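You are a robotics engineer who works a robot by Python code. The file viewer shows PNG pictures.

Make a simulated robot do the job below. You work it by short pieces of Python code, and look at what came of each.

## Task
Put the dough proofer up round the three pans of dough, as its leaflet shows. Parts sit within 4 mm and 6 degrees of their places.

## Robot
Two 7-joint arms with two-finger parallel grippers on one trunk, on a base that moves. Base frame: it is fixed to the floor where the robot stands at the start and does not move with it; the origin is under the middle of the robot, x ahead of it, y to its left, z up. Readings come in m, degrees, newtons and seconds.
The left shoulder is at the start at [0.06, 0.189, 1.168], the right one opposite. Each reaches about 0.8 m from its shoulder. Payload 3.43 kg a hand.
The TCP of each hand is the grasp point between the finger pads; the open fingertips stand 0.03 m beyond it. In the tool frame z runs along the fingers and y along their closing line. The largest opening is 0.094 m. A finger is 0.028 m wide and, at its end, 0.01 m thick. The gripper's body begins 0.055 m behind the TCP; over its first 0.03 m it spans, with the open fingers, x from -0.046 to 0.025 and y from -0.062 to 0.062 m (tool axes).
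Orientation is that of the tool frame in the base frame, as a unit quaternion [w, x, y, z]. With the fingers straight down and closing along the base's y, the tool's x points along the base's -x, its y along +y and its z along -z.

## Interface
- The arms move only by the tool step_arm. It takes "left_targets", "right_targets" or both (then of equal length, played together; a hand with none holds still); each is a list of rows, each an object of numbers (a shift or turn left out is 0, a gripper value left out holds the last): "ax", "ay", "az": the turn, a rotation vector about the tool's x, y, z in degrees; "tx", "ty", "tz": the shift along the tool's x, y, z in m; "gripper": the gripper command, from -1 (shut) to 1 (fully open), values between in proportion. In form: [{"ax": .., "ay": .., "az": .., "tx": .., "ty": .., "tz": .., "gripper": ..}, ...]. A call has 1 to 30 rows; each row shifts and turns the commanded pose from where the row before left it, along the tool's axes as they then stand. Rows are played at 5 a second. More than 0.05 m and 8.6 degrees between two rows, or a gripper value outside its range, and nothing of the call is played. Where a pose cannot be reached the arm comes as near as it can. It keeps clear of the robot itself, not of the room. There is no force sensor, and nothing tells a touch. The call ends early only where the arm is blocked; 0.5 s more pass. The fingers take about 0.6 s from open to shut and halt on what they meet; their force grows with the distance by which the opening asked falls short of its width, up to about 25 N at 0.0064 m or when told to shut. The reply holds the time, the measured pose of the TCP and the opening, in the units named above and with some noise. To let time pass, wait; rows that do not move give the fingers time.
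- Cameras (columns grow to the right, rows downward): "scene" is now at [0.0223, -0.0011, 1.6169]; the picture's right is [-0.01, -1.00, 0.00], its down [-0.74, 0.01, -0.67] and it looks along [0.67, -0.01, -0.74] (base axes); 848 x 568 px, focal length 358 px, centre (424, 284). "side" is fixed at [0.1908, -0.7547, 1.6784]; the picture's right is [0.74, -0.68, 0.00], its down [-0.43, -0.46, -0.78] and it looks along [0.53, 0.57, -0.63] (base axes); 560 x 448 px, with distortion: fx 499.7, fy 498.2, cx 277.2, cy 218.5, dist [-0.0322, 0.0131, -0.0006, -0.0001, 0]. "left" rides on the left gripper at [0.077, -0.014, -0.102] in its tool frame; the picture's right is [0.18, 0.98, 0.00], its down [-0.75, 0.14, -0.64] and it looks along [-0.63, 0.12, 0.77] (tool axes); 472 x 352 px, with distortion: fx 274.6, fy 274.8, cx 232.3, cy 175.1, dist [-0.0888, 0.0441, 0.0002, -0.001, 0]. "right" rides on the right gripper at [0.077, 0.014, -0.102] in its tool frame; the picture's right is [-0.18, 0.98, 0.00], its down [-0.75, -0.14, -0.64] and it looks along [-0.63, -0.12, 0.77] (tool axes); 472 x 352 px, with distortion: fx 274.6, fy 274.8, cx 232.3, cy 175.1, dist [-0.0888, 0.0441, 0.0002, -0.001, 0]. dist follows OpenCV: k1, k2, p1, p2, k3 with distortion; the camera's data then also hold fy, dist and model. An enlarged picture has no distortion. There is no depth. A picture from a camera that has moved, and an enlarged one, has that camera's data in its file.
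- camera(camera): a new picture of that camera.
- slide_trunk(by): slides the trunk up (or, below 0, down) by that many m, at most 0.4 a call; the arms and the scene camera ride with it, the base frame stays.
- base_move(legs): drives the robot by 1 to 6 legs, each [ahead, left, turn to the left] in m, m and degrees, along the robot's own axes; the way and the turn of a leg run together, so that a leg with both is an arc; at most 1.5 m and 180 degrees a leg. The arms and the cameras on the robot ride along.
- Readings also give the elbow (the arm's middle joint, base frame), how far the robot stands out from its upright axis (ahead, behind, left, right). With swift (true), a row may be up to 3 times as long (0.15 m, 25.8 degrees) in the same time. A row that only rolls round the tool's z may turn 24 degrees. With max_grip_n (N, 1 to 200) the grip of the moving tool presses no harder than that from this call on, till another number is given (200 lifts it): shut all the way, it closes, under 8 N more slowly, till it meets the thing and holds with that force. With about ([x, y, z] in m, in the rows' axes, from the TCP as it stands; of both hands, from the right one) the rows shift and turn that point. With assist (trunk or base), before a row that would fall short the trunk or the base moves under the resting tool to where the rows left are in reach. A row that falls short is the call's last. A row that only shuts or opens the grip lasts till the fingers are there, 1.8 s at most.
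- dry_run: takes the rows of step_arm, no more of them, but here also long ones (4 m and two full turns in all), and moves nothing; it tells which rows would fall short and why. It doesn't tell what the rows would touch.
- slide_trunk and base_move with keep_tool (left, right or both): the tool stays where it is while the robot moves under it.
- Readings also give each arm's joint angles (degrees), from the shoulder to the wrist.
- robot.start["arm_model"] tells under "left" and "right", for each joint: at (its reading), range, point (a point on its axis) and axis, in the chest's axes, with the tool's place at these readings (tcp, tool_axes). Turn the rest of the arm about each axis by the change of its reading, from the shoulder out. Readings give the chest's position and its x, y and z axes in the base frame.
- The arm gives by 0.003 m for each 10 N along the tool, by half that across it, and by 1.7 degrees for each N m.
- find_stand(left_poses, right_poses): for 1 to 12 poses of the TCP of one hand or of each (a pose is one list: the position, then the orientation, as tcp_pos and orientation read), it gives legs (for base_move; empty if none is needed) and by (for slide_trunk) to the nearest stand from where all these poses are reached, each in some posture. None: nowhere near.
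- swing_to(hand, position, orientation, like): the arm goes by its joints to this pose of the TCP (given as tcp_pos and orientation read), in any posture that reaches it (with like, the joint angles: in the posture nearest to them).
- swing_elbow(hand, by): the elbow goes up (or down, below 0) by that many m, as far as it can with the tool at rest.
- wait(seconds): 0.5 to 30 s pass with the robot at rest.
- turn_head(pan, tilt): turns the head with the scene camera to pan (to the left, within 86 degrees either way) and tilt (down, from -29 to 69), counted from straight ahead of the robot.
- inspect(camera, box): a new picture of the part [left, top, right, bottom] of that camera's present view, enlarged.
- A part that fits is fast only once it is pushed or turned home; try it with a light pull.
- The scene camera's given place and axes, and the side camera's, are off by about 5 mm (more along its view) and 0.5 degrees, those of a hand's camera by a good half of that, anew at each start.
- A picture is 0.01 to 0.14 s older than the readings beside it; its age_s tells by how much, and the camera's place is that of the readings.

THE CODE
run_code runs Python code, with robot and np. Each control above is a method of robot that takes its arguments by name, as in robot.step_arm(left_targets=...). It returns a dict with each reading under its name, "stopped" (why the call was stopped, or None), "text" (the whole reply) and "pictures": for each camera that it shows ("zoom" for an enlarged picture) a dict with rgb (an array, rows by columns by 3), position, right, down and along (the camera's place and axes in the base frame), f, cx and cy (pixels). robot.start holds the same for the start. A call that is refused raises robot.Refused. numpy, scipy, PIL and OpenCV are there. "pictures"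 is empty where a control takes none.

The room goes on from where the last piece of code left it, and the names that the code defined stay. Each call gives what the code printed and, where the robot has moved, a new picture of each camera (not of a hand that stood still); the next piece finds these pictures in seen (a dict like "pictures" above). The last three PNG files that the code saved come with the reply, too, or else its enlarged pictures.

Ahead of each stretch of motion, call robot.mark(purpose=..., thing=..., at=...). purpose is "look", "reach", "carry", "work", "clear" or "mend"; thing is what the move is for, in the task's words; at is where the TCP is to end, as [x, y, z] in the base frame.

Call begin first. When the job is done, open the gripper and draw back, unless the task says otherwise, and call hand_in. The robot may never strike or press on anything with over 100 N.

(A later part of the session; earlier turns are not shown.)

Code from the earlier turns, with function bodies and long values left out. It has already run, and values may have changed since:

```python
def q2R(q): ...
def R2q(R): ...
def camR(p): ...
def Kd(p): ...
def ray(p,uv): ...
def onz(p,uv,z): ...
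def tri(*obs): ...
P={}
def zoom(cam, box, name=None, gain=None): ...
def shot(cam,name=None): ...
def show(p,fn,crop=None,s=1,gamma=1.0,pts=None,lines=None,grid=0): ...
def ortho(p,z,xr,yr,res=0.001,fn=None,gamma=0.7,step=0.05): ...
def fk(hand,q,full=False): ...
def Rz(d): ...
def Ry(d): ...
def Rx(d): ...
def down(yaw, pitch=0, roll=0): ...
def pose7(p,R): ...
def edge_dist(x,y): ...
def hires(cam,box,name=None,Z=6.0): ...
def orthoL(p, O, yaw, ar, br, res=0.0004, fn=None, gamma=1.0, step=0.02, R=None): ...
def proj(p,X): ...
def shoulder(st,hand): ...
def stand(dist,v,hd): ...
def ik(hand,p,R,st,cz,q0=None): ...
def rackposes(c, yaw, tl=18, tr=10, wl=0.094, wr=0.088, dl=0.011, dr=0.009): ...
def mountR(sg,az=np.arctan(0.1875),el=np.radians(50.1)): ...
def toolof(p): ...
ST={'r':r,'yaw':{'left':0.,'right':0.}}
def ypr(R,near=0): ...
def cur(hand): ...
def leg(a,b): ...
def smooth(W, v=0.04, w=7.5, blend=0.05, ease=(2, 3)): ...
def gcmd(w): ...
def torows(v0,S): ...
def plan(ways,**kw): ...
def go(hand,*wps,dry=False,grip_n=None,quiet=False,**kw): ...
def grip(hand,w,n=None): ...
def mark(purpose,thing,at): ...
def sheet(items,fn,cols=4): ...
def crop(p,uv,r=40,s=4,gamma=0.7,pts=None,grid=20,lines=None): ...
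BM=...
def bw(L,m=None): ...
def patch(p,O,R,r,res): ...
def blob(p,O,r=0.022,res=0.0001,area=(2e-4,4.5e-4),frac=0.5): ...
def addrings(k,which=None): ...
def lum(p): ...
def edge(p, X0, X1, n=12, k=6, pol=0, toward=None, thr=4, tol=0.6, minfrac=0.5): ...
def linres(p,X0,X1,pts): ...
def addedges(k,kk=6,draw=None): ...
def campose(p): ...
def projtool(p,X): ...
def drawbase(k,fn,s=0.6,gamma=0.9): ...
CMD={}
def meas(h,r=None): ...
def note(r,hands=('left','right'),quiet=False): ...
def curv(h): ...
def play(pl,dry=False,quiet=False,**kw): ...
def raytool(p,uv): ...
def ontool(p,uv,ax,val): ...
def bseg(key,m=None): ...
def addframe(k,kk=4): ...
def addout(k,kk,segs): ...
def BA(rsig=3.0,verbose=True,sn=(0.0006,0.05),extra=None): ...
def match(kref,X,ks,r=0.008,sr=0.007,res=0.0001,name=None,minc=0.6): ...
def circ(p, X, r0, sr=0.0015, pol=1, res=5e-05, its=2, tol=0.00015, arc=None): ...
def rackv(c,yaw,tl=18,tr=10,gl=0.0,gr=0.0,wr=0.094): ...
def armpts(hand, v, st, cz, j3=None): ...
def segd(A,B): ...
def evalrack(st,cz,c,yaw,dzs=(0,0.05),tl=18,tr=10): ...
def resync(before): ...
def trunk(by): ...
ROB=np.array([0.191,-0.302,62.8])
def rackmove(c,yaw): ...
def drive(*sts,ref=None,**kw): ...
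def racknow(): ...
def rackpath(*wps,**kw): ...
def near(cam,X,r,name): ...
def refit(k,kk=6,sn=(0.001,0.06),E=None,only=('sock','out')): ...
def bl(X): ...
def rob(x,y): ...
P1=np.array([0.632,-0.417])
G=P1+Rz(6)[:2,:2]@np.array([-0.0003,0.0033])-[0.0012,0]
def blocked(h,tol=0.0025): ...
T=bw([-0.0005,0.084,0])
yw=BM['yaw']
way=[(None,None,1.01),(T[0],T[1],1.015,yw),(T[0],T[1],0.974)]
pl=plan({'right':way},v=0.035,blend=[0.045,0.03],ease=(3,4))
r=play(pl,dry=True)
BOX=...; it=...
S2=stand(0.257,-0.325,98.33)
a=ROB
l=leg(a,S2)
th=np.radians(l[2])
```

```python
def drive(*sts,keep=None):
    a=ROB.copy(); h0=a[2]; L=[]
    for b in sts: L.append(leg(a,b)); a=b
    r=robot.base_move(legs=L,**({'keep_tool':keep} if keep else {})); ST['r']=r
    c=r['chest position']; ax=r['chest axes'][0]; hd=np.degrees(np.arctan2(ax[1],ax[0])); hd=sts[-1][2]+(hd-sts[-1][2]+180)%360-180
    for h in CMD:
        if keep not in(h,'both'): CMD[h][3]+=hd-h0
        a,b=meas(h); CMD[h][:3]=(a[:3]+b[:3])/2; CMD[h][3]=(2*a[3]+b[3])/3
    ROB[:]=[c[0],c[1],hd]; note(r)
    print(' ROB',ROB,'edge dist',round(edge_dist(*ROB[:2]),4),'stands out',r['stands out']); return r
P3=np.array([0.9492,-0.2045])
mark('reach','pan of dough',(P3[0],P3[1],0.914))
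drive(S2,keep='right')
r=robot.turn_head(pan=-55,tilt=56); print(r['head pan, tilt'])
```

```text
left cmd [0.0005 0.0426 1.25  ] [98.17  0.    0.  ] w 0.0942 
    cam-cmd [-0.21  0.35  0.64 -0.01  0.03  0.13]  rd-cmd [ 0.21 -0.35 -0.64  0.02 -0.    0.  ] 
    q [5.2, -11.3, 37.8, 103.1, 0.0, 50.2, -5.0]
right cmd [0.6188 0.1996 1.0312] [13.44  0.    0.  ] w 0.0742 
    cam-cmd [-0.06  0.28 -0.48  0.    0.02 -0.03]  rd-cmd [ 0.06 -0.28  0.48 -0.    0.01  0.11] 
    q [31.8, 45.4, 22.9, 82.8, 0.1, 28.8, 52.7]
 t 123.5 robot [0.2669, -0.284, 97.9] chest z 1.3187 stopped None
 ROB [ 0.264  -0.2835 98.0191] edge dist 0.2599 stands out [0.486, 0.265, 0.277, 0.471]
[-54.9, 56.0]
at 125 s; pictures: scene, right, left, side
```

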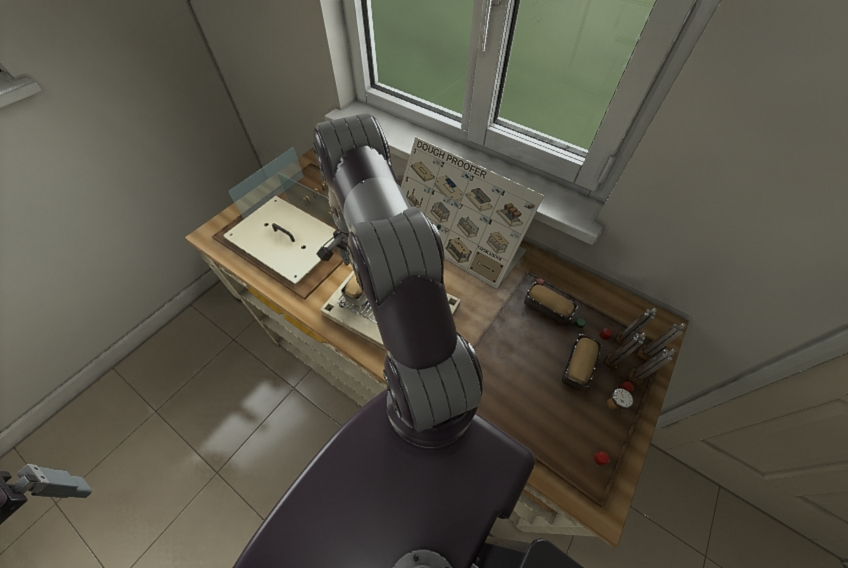

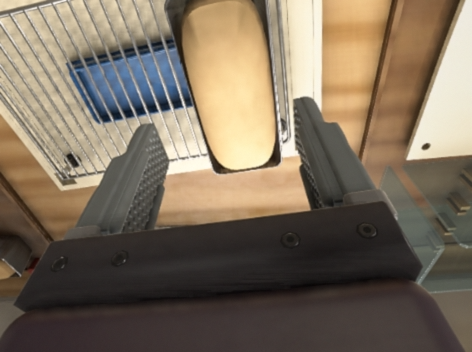

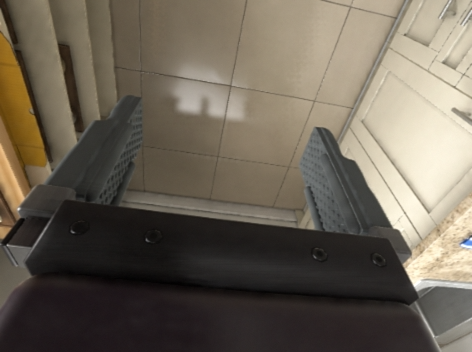

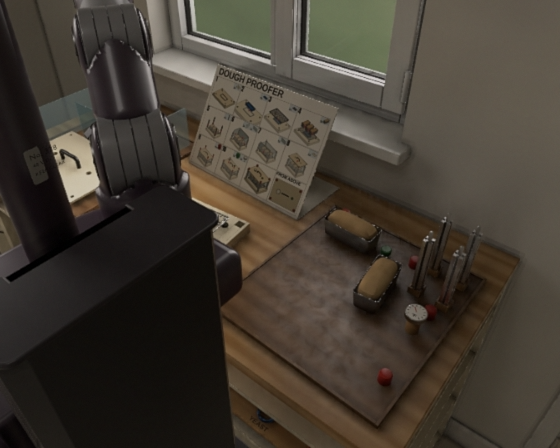

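```python
hires('scene',[490,195,700,480],'H21scene')
show(P['H21scene'],'o1.png',s=0.75,gamma=0.7,grid=100)
it=[crop(P['H0side'],(2250,640),r=110,s=2.5,grid=50),crop(P['H0scene'],(1750,140),r=110,s=2.5,grid=50)]
sheet(it,'o2.png',2)
```

```text
at 125 s; pictures: o1.png, o2.png
```

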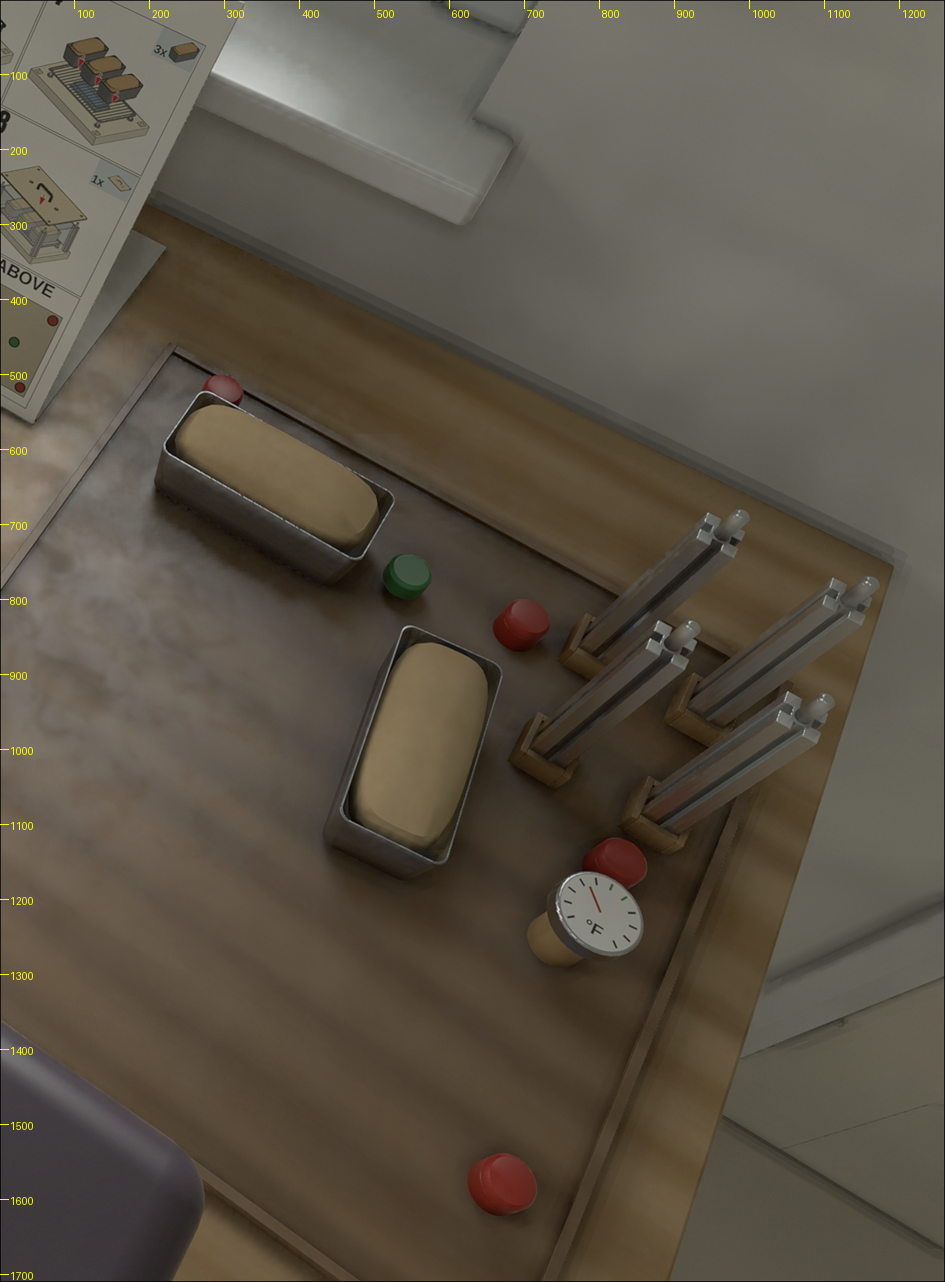

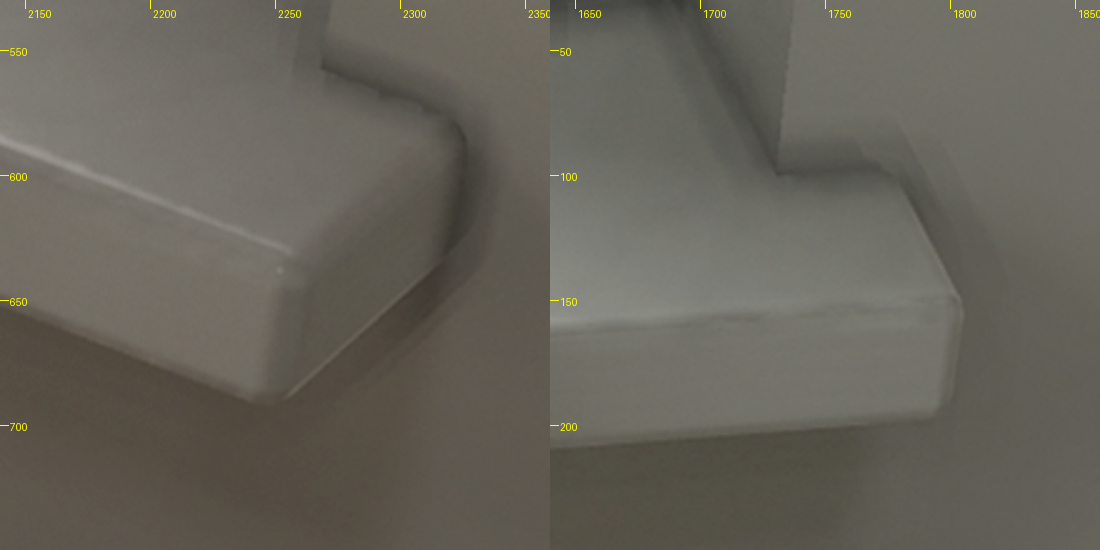

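```python
print('sill',tri((P['H0side'],(2256,636)),(P['H0scene'],(1803,151))))
print('wall',tri((P['H0side'],(2269,557)),(P['H0scene'],(1731,100))))
sp=P['s_posts']; POST={}
for n,u,w in[('NL',(428/2,185/2),(693/.75,626/.75)),('NR',(688/2,306/2),(827/.75,700/.75)),('FL',(580/2,25/2),(742/.75,516/.75)),('FR',(834/2,136/2),(871/.75,582/.75))]:
    X,e=tri((sp,u),(P['H21scene'],w)); POST[n]=X; print(n,X,e)
way=[(0.80,-0.08,1.03,-35),(P3[0],P3[1],1.0,-83.5,0,0,0.078),(P3[0],P3[1],0.972)]
pl=plan({'right':way},blend=[0.15,0.02]); r=play(pl,dry=True)
```

```text
sill (array([ 1.1055, -0.1988,  1.0282]), array([0.0001, 0.0001]))
wall (array([ 1.1603, -0.1648,  1.0287]), array([0.0001, 0.0001]))
NL [ 0.9216 -0.4139  1.0297] [0.0002 0.0002]
NR [ 0.9282 -0.4784  1.0304] [0. 0.]
FL [ 1.    -0.405  1.03 ] [0. 0.]
FR [ 1.0085 -0.4692  1.0293] [0. 0.]
18 rows; dry: every row is in reach
at 125 s; pictures: scene, side
```

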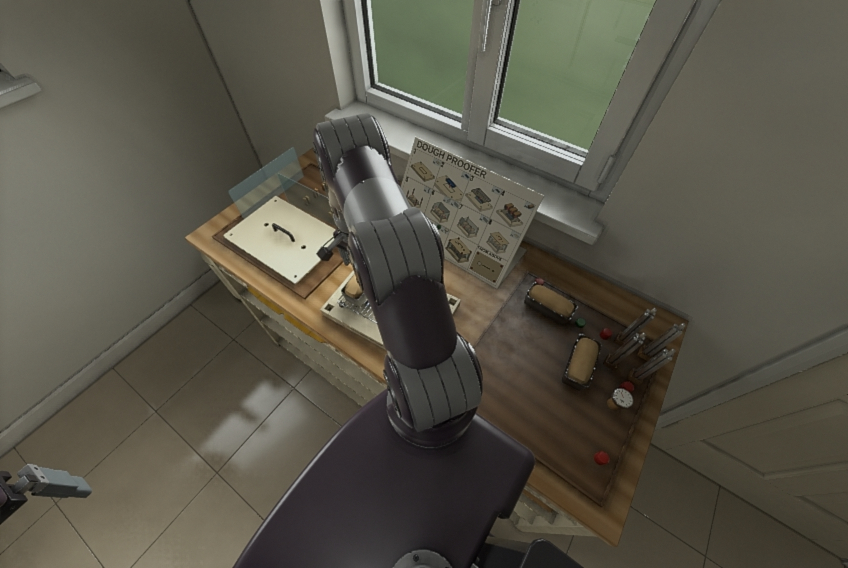

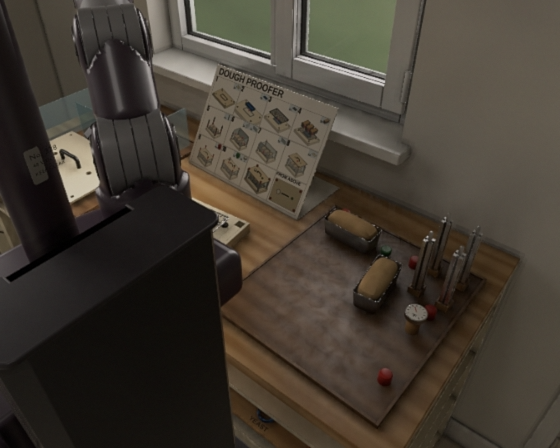

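```python
mark('reach','pan of dough',(P3[0],P3[1],0.914))
play(pl)
hires('right',[60,0,400,230],'H22right')
orthoL(P['H22right'],(P3[0],P3[1],0.905),6.5,(-0.05,0.05),(-0.08,0.08),0.00016,'o1.png',gamma=0.7,step=0.01)
```

```text
18 rows
right cmd [ 0.9492 -0.2045  0.972 ] [-83.5   0.    0. ] w 0.0779 
    cam-cmd [-1.83 -1.45 -1.67 -0.22 -0.02  0.15]  rd-cmd [-2.6  -1.6  -1.6  -0.18 -0.08  0.09] 
    q [98.6, 66.5, 15.8, 59.6, 0.2, 37.8, 83.0]
 t 129.8 robot [0.2668, -0.284, 97.9] chest z 1.3196 stopped None
at 130 s; pictures: scene, right, side, o1.png
```

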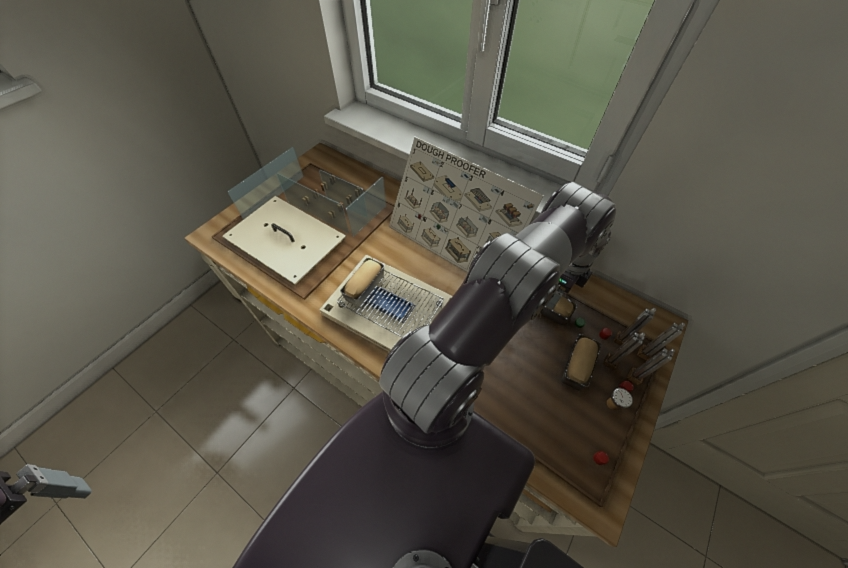

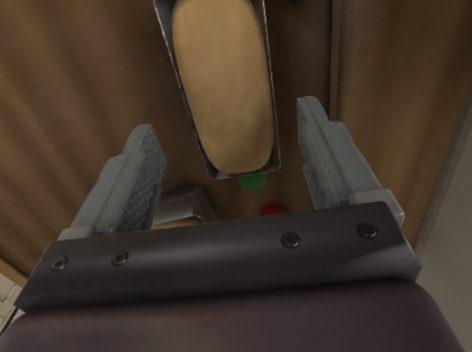

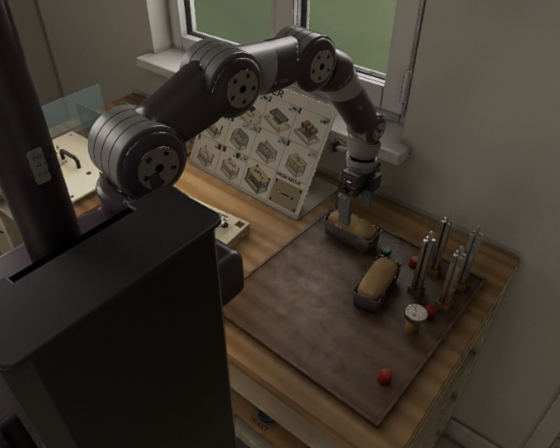

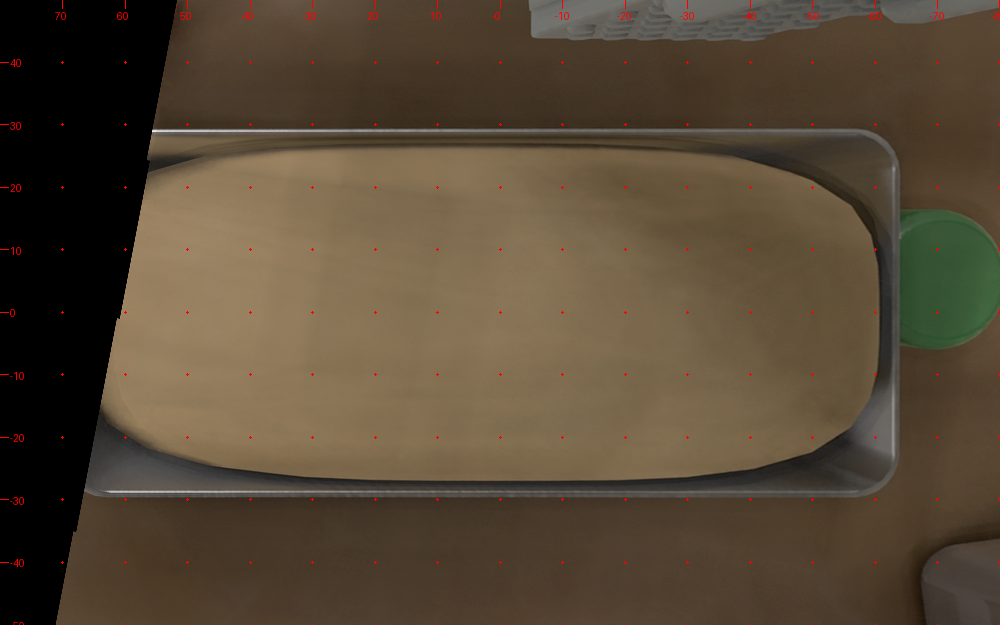

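```python
def sync(h,g=0.8):
    a,b=meas(h); d=(a+b)/2-CMD[h]; CMD[h][:3]+=g*d[:3]; CMD[h][3]+=0.6*(a[3]-CMD[h][3])
hires('scene',[215,135,460,355],'H22scene')
sync('right'); G=P3+Rz(6.5)[:2,:2]@np.array([0,0.0023])
go('right',(G[0],G[1],0.95,-83.4),(G[0],G[1],0.9145),v=0.02,blend=0.01)
if not blocked('right'):
    grip('right',0,n=25)
    hires('right',[100,0,360,230],'H23right'); t,R=cur('right')
    orthoL(P['H23right'],(t[0],t[1],0.905),6.5,(-0.05,0.05),(-0.08,0.08),0.00016,'o2.png',gamma=0.7,step=0.01)
```

```text
6 rows
right cmd [ 0.9489 -0.2022  0.9145] [-83.4   0.    0. ] w 0.0779 
    cam-cmd [-1.89  0.52 -0.57  0.16 -0.21 -0.04]  rd-cmd [-0.74  0.91  0.5   0.13 -0.17 -0.15] 
    q [98.2, 77.2, 14.1, 51.5, 0.2, 37.1, 82.9]
 t 131.3 robot [0.2668, -0.284, 97.9] chest z 1.3196 stopped None
right cmd [ 0.9489 -0.2022  0.9145] [-83.4   0.    0. ] w 0.0582 
    cam-cmd [-0.97  0.62 -0.33  0.1  -0.05 -0.17]  rd-cmd [ 0.06 -0.19  0.9   0.13 -0.17 -0.15] 
    q [98.3, 77.4, 14.0, 51.3, 0.2, 37.4, 82.8]
 t 132.6 robot [0.2668, -0.284, 97.9] chest z 1.3196 stopped None
at 133 s; pictures: scene, right, side, o2.png
```

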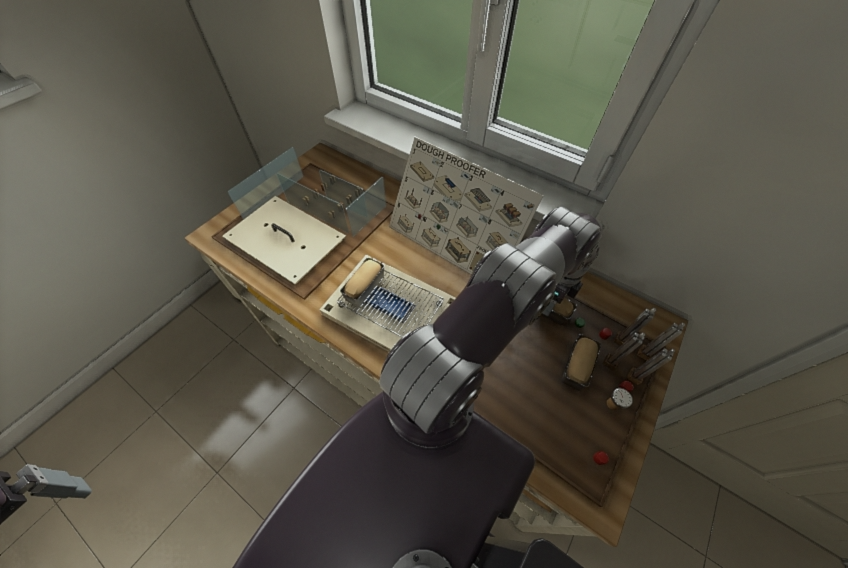

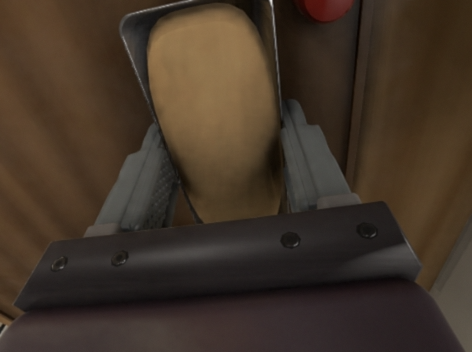

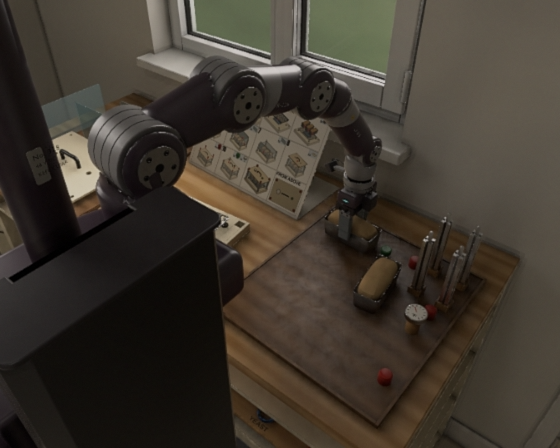

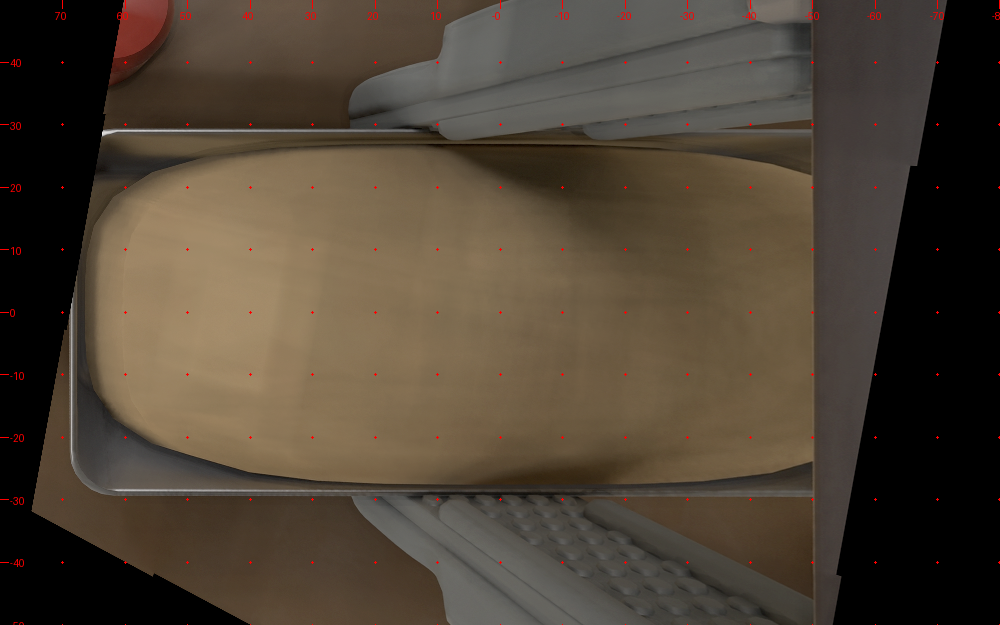

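```python
T=bw([0.0023,0.0,0]); yw=BM['yaw']
mark('carry','pan of dough',(T[0],T[1],0.965))
way=[(0.943,None,1.0),(0.76,-0.06,1.035,-20),(T[0],T[1],1.03,yw),(T[0],T[1],0.974)]
way[0]=(None,None,0.99)
pl=plan({'right':way},v=0.035,blend=[0.04,0.12,0.025],ease=(3,4)); r=play(pl,dry=True)
if 'every row' in r['text']:
    play(pl)
    hires('right',[0,0,472,230],'H24right')
    zr=cur('right')[0][2]-0.0097-BM['z']
    it=[orthoL(P['H24right'],bw([0,0.0,z]),yw,(-0.09,0.11),(-0.17,0.17),0.0003,None,gamma=0.8,step=0.02) for z in(zr,0.0245)]
    sheet(it,'o1.png',1)
```

```text
21 rows; dry: every row is in reach
21 rows
right cmd [0.6401 0.1219 0.974 ] [13.41  0.    0.  ] w 0.0582 
    cam-cmd [-2.05  0.09 -0.87  0.15 -0.1   0.13]  rd-cmd [-1.76  0.75  0.    0.14 -0.1   0.13] 
    q [39.5, 44.3, 33.4, 87.8, 0.5, 14.5, 44.6]
 t 137.9 robot [0.2668, -0.284, 97.9] chest z 1.3191 stopped None
at 138 s; pictures: scene, right, side, o1.png
```

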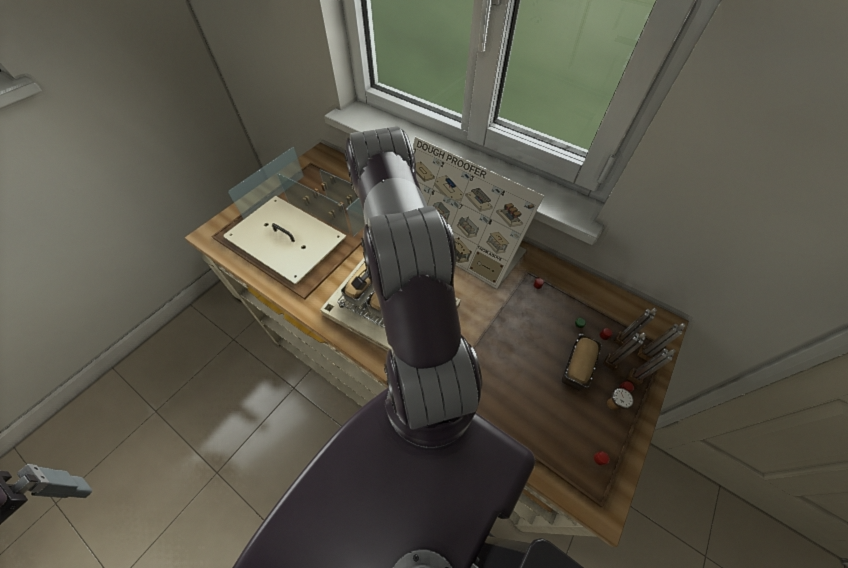

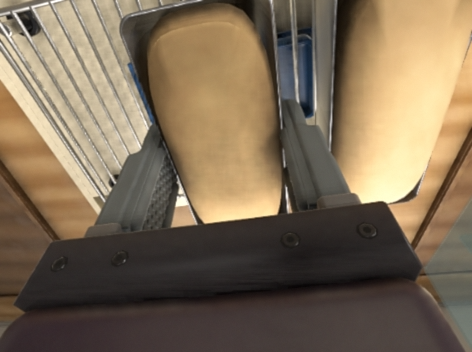

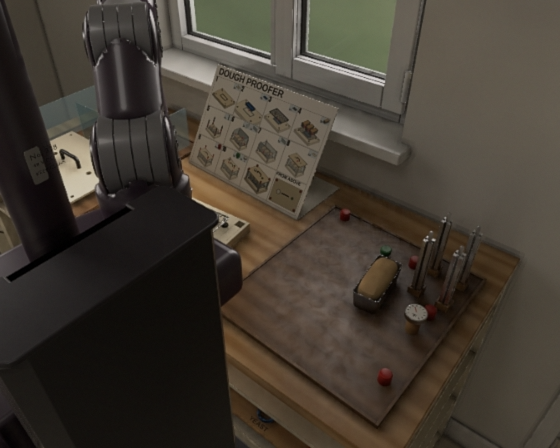

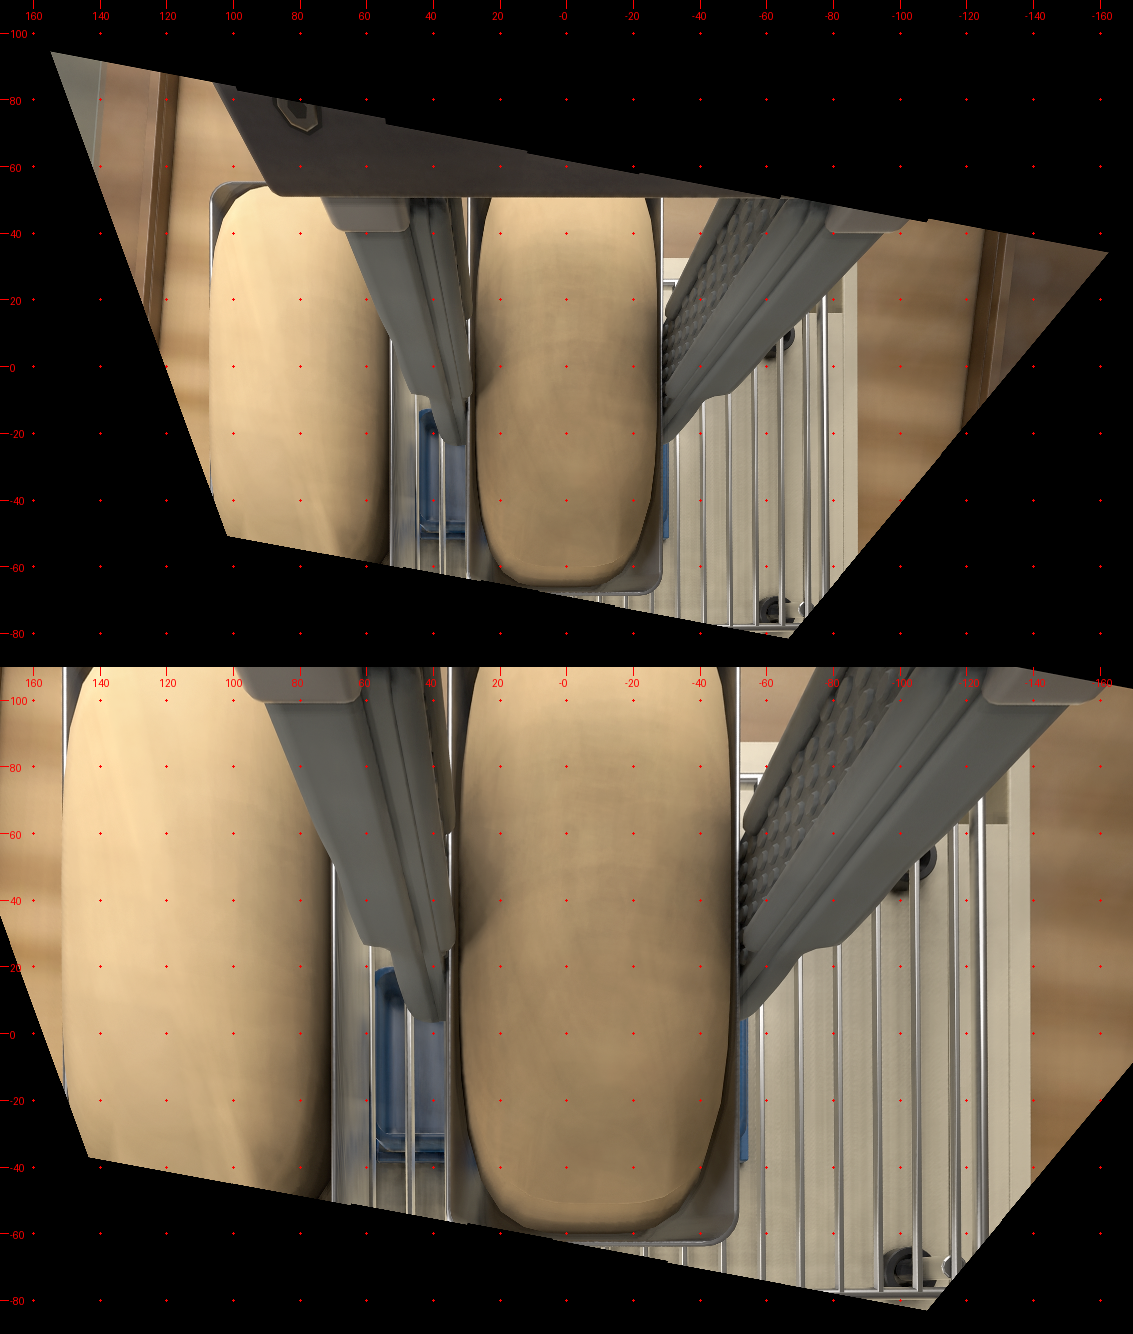

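```python
T=CMD['right'][:3]+Rz(BM['yaw'])@np.array([0.0012,0,0])
mark('carry','pan of dough',(T[0],T[1],0.9652))
go('right',(T[0],T[1],0.9652),v=0.004,ease=(0,1))
mark('clear','pan of dough',(T[0],T[1],1.02))
grip('right',0.070)
go('right',(None,None,1.015),v=0.03,ease=(1,0),quiet=True)
P2=np.array([0.8545,-0.3585]); G=P2-Rz(13.7)[:2,0]*0.015
way=[(0.66,0.07,1.03),(G[0]-0.02,G[1]+0.03,1.01,13.7,0,0,0.074),(G[0],G[1],0.99),(G[0],G[1],0.97)]
pl=plan({'right':way},blend=[0.04,0.06,0.01],ease=(1,3)); r=play(pl,dry=True)
it=[orthoL(P[k],(P2[0],P2[1],0.905),13.7,(-0.08,0.08),(-0.09,0.05),0.00025,None,gamma=0.7,step=0.01) for k in('H21scene','H0side')]
sheet(it,'o1.png',2)
print([ (n,(Rz(13.7).T@(X-np.r_[G,0]))[:2]) for n,X in POST.items()])
```

```text
3 rows
right cmd [0.6412 0.1221 0.9652] [13.41  0.    0.  ] w 0.0582 
    cam-cmd [-1.46 -0.13 -0.85  0.01 -0.01  0.14]  rd-cmd [-0.72  0.37  1.    0.14 -0.1   0.13] 
    q [39.5, 45.9, 33.4, 86.5, 0.4, 14.1, 44.6]
 t 138.8 robot [0.2668, -0.284, 97.9] chest z 1.3191 stopped None
right cmd [0.6412 0.1221 0.9652] [13.41  0.    0.  ] w 0.0706 
    cam-cmd [-0.36 -0.04 -0.03  0.09 -0.11 -0.08]  rd-cmd [-0.22  0.17  1.    0.14 -0.    0.  ] 
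    q [39.6, 46.0, 33.3, 86.4, 0.4, 14.3, 44.5]
 t 139.4 robot [0.2668, -0.284, 97.9] chest z 1.3192 stopped None
16 rows; dry: every row is in reach
[('NL', array([ 0.0671, -0.0697])), ('NR', array([ 0.0582, -0.1339])), ('FL', array([ 0.1453, -0.0797])), ('FR', array([ 0.1384, -0.144 ]))]
at 140 s; pictures: scene, right, side, o1.png
```

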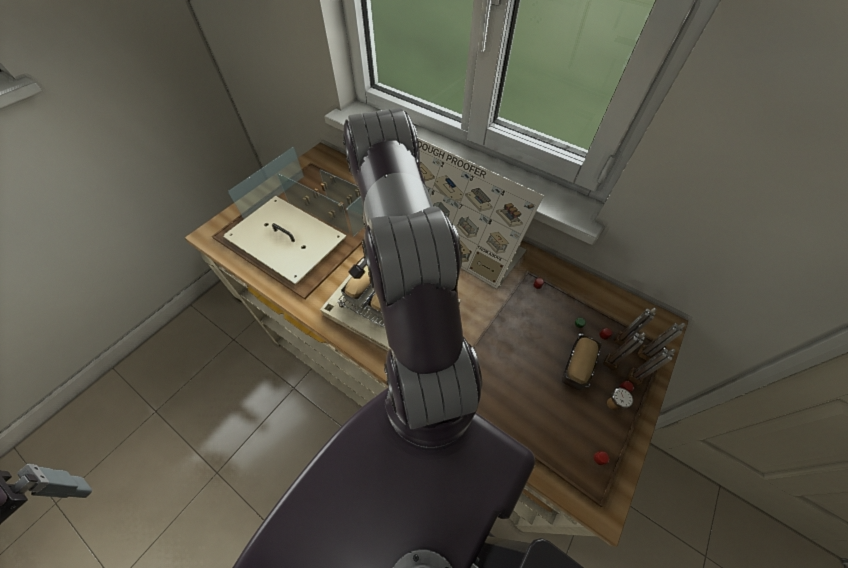

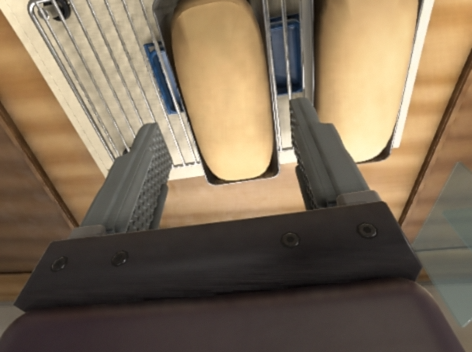

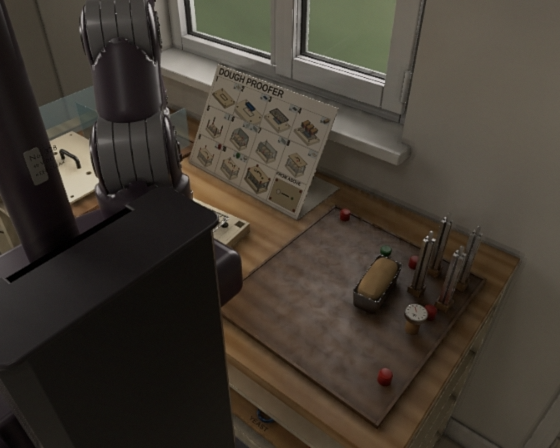

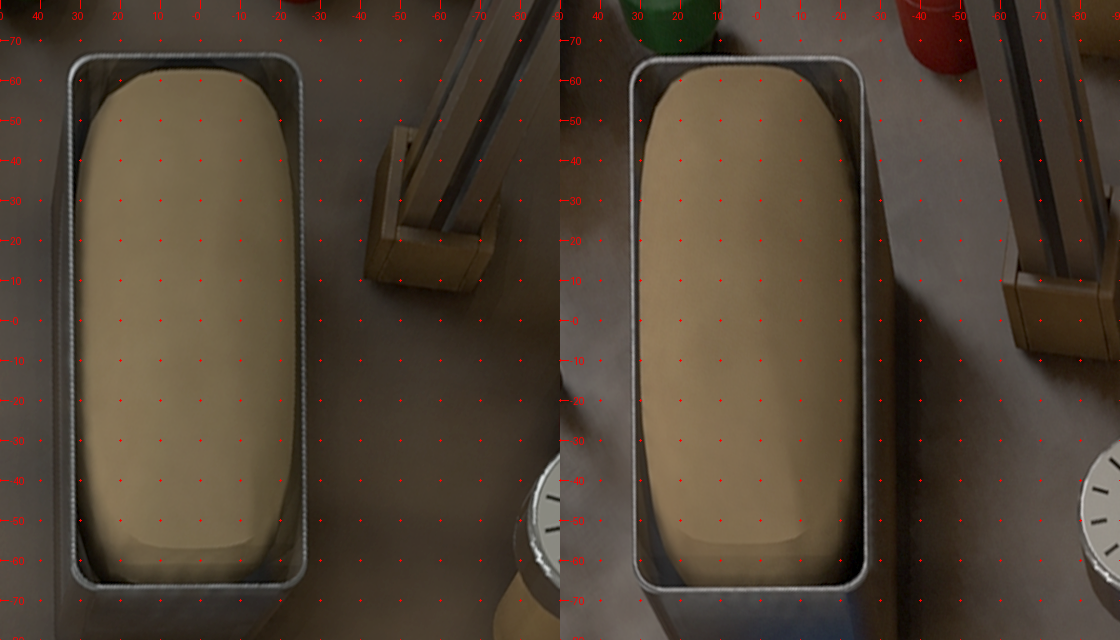

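```python
P2=np.array([0.8437,-0.3581]); G=P2-Rz(14.1)[:2,0]*0.006
way=[(0.66,0.07,1.03),(G[0]-0.025,G[1]+0.03,1.01,14.1,0,0,0.074),(G[0],G[1],0.99),(G[0],G[1],0.97)]
mark('reach','pan of dough',(G[0],G[1],0.9145))
go('right',*way,blend=[0.04,0.06,0.01],ease=(1,3))
hires('right',[0,0,400,230],'H25right')
orthoL(P['H25right'],(P2[0],P2[1],0.905),14.1,(-0.08,0.08),(-0.09,0.05),0.0002,'o1.png',gamma=0.7,step=0.01)
```

```text
16 rows
right cmd [ 0.8379 -0.3596  0.97  ] [14.1  0.   0. ] w 0.0733 
    cam-cmd [-0.3   1.06 -0.95 -0.1   0.12  0.05]  rd-cmd [-1.18  0.46  0.9   0.04  0.13  0.1 ] 
    q [120.0, 51.2, 29.0, 76.8, 0.5, 22.8, -36.4]
 t 144.8 robot [0.2668, -0.284, 97.9] chest z 1.32 stopped None
at 145 s; pictures: scene, right, side, o1.png
```

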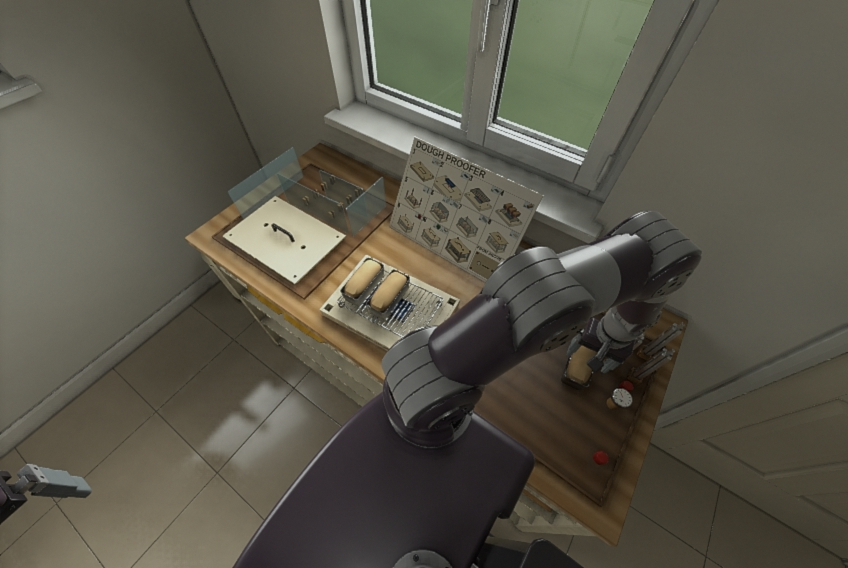

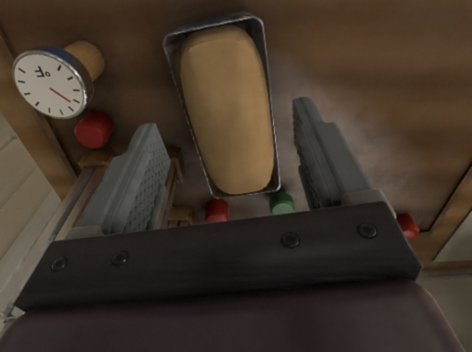

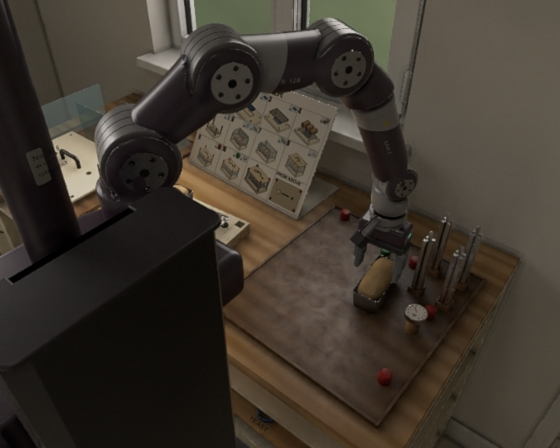

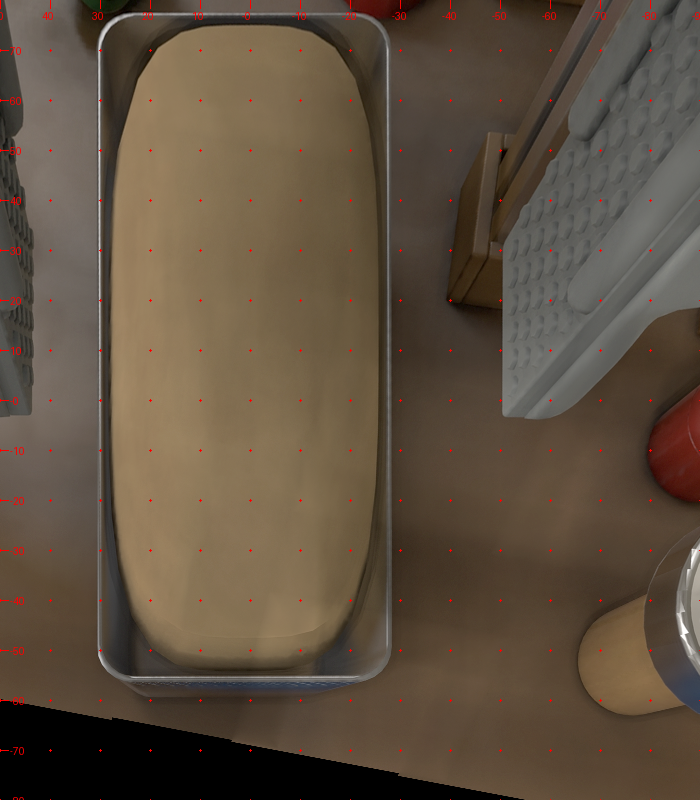

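```python
sync('right')
P2c=P2+Rz(14.1)[:2,:2]@np.array([0.0109,0.0012]); G=P2c-Rz(14.1)[:2,0]*0.010
mark('reach','pan of dough',(G[0],G[1],0.9145))
go('right',(G[0],G[1],0.95,14.3),(G[0],G[1],0.9145),v=0.018,blend=0.01)
if not blocked('right'):
    grip('right',0,n=25)
    hires('right',[100,0,360,230],'H26right'); t,R=cur('right')
    orthoL(P['H26right'],(t[0],t[1],0.905),14.3,(-0.08,0.06),(-0.05,0.05),0.0002,'o2.png',gamma=0.7,step=0.01)
```

```text
6 rows
right cmd [ 0.8443 -0.3567  0.9145] [14.3  0.   0. ] w 0.0733 
    cam-cmd [-0.58 -1.2   0.35  0.1   0.07  0.2 ]  rd-cmd [ 1.72 -0.38  0.4   0.18  0.03  0.23] 
    q [119.4, 61.9, 28.0, 68.6, 0.5, 21.5, -36.4]
 t 146.5 robot [0.2668, -0.284, 97.9] chest z 1.32 stopped None
right cmd [ 0.8443 -0.3567  0.9145] [14.3  0.   0. ] w 0.0585 
    cam-cmd [-0.63 -1.37  0.41  0.12  0.05  0.21]  rd-cmd [ 1.62 -0.48  0.5   0.18  0.03  0.23] 
    q [119.5, 61.9, 28.0, 68.6, 0.5, 21.6, -36.4]
 t 147.7 robot [0.2668, -0.284, 97.9] chest z 1.32 stopped None
at 148 s; pictures: scene, right, side, o2.png
```

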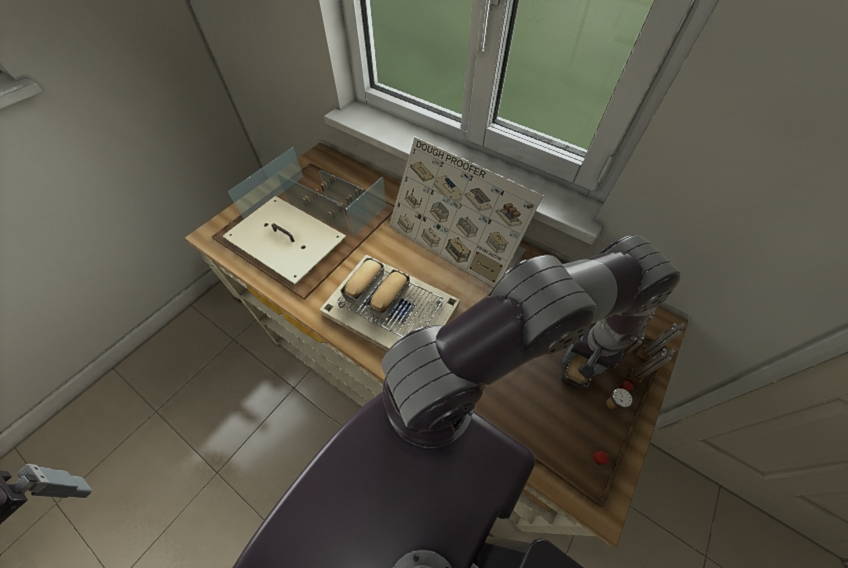

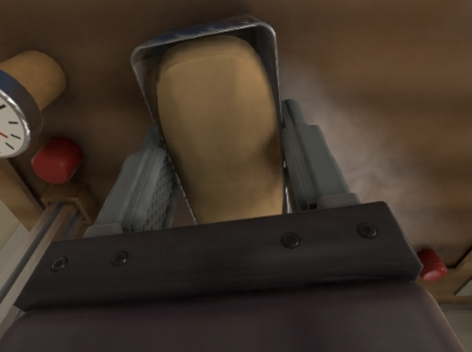

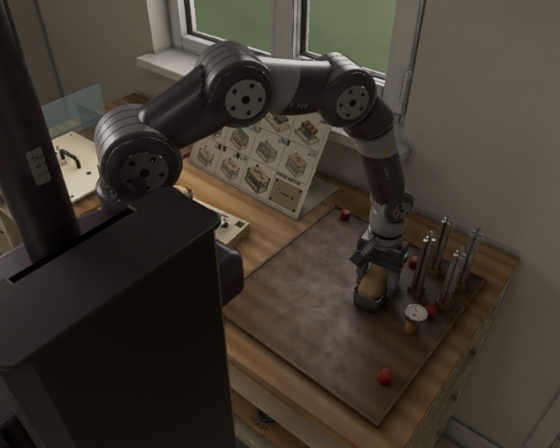

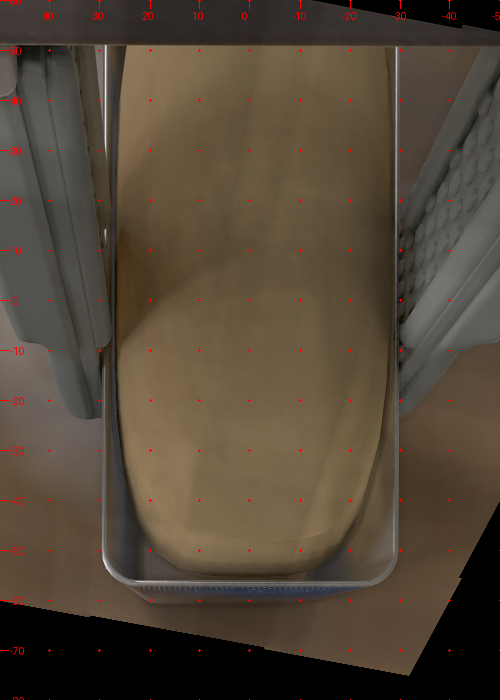

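```python
T=bw([-0.010+0.0008,-0.084,0]); yw=BM['yaw']
mark('carry','pan of dough',(T[0],T[1],0.965))
way=[(G[0]-0.003,G[1]+0.002,0.99),(T[0]+0.01,T[1]-0.03,1.02,yw),(T[0],T[1],1.0,yw),(T[0],T[1],0.974)]
pl=plan({'right':way},v=0.035,blend=[0.04,0.04,0.01],ease=(3,4)); r=play(pl,dry=True)
if 'every row' in r['text']:
    play(pl)
    hires('right',[0,0,472,230],'H27right'); refit('H27right',10,sn=(0.0015,0.08))
    zr=campose(P['H27right'])[1][2]-campose(P['H26right'])[1][2]+0.905-BM['z']
    it=[orthoL(P['H27right'],bw([0,-0.084,z]),yw,(-0.09,0.11),(-0.10,0.17),0.0003,None,gamma=0.8,step=0.02) for z in(zr,0.0)]
    sheet(it,'o1.png',1)
```

```text
19 rows; dry: every row is in reach
19 rows
right cmd [0.6484 0.0375 0.974 ] [13.41  0.    0.  ] w 0.0585 
    cam-cmd [ 0.22 -1.27  0.98 -0.03  0.15  0.08]  rd-cmd [-1.65 -1.48  1.7   0.03  0.14  0.21] 
    q [49.0, 37.3, 39.6, 99.3, 1.1, 3.6, 34.5]
 t 152.5 robot [0.2668, -0.284, 97.9] chest z 1.3208 stopped None
H27right 1 edges; dn [-0.1   0.42 -0.2 ] [ 0.009 -0.015 -0.037] med px 0.25
at 152 s; pictures: scene, right, side, o1.png
```

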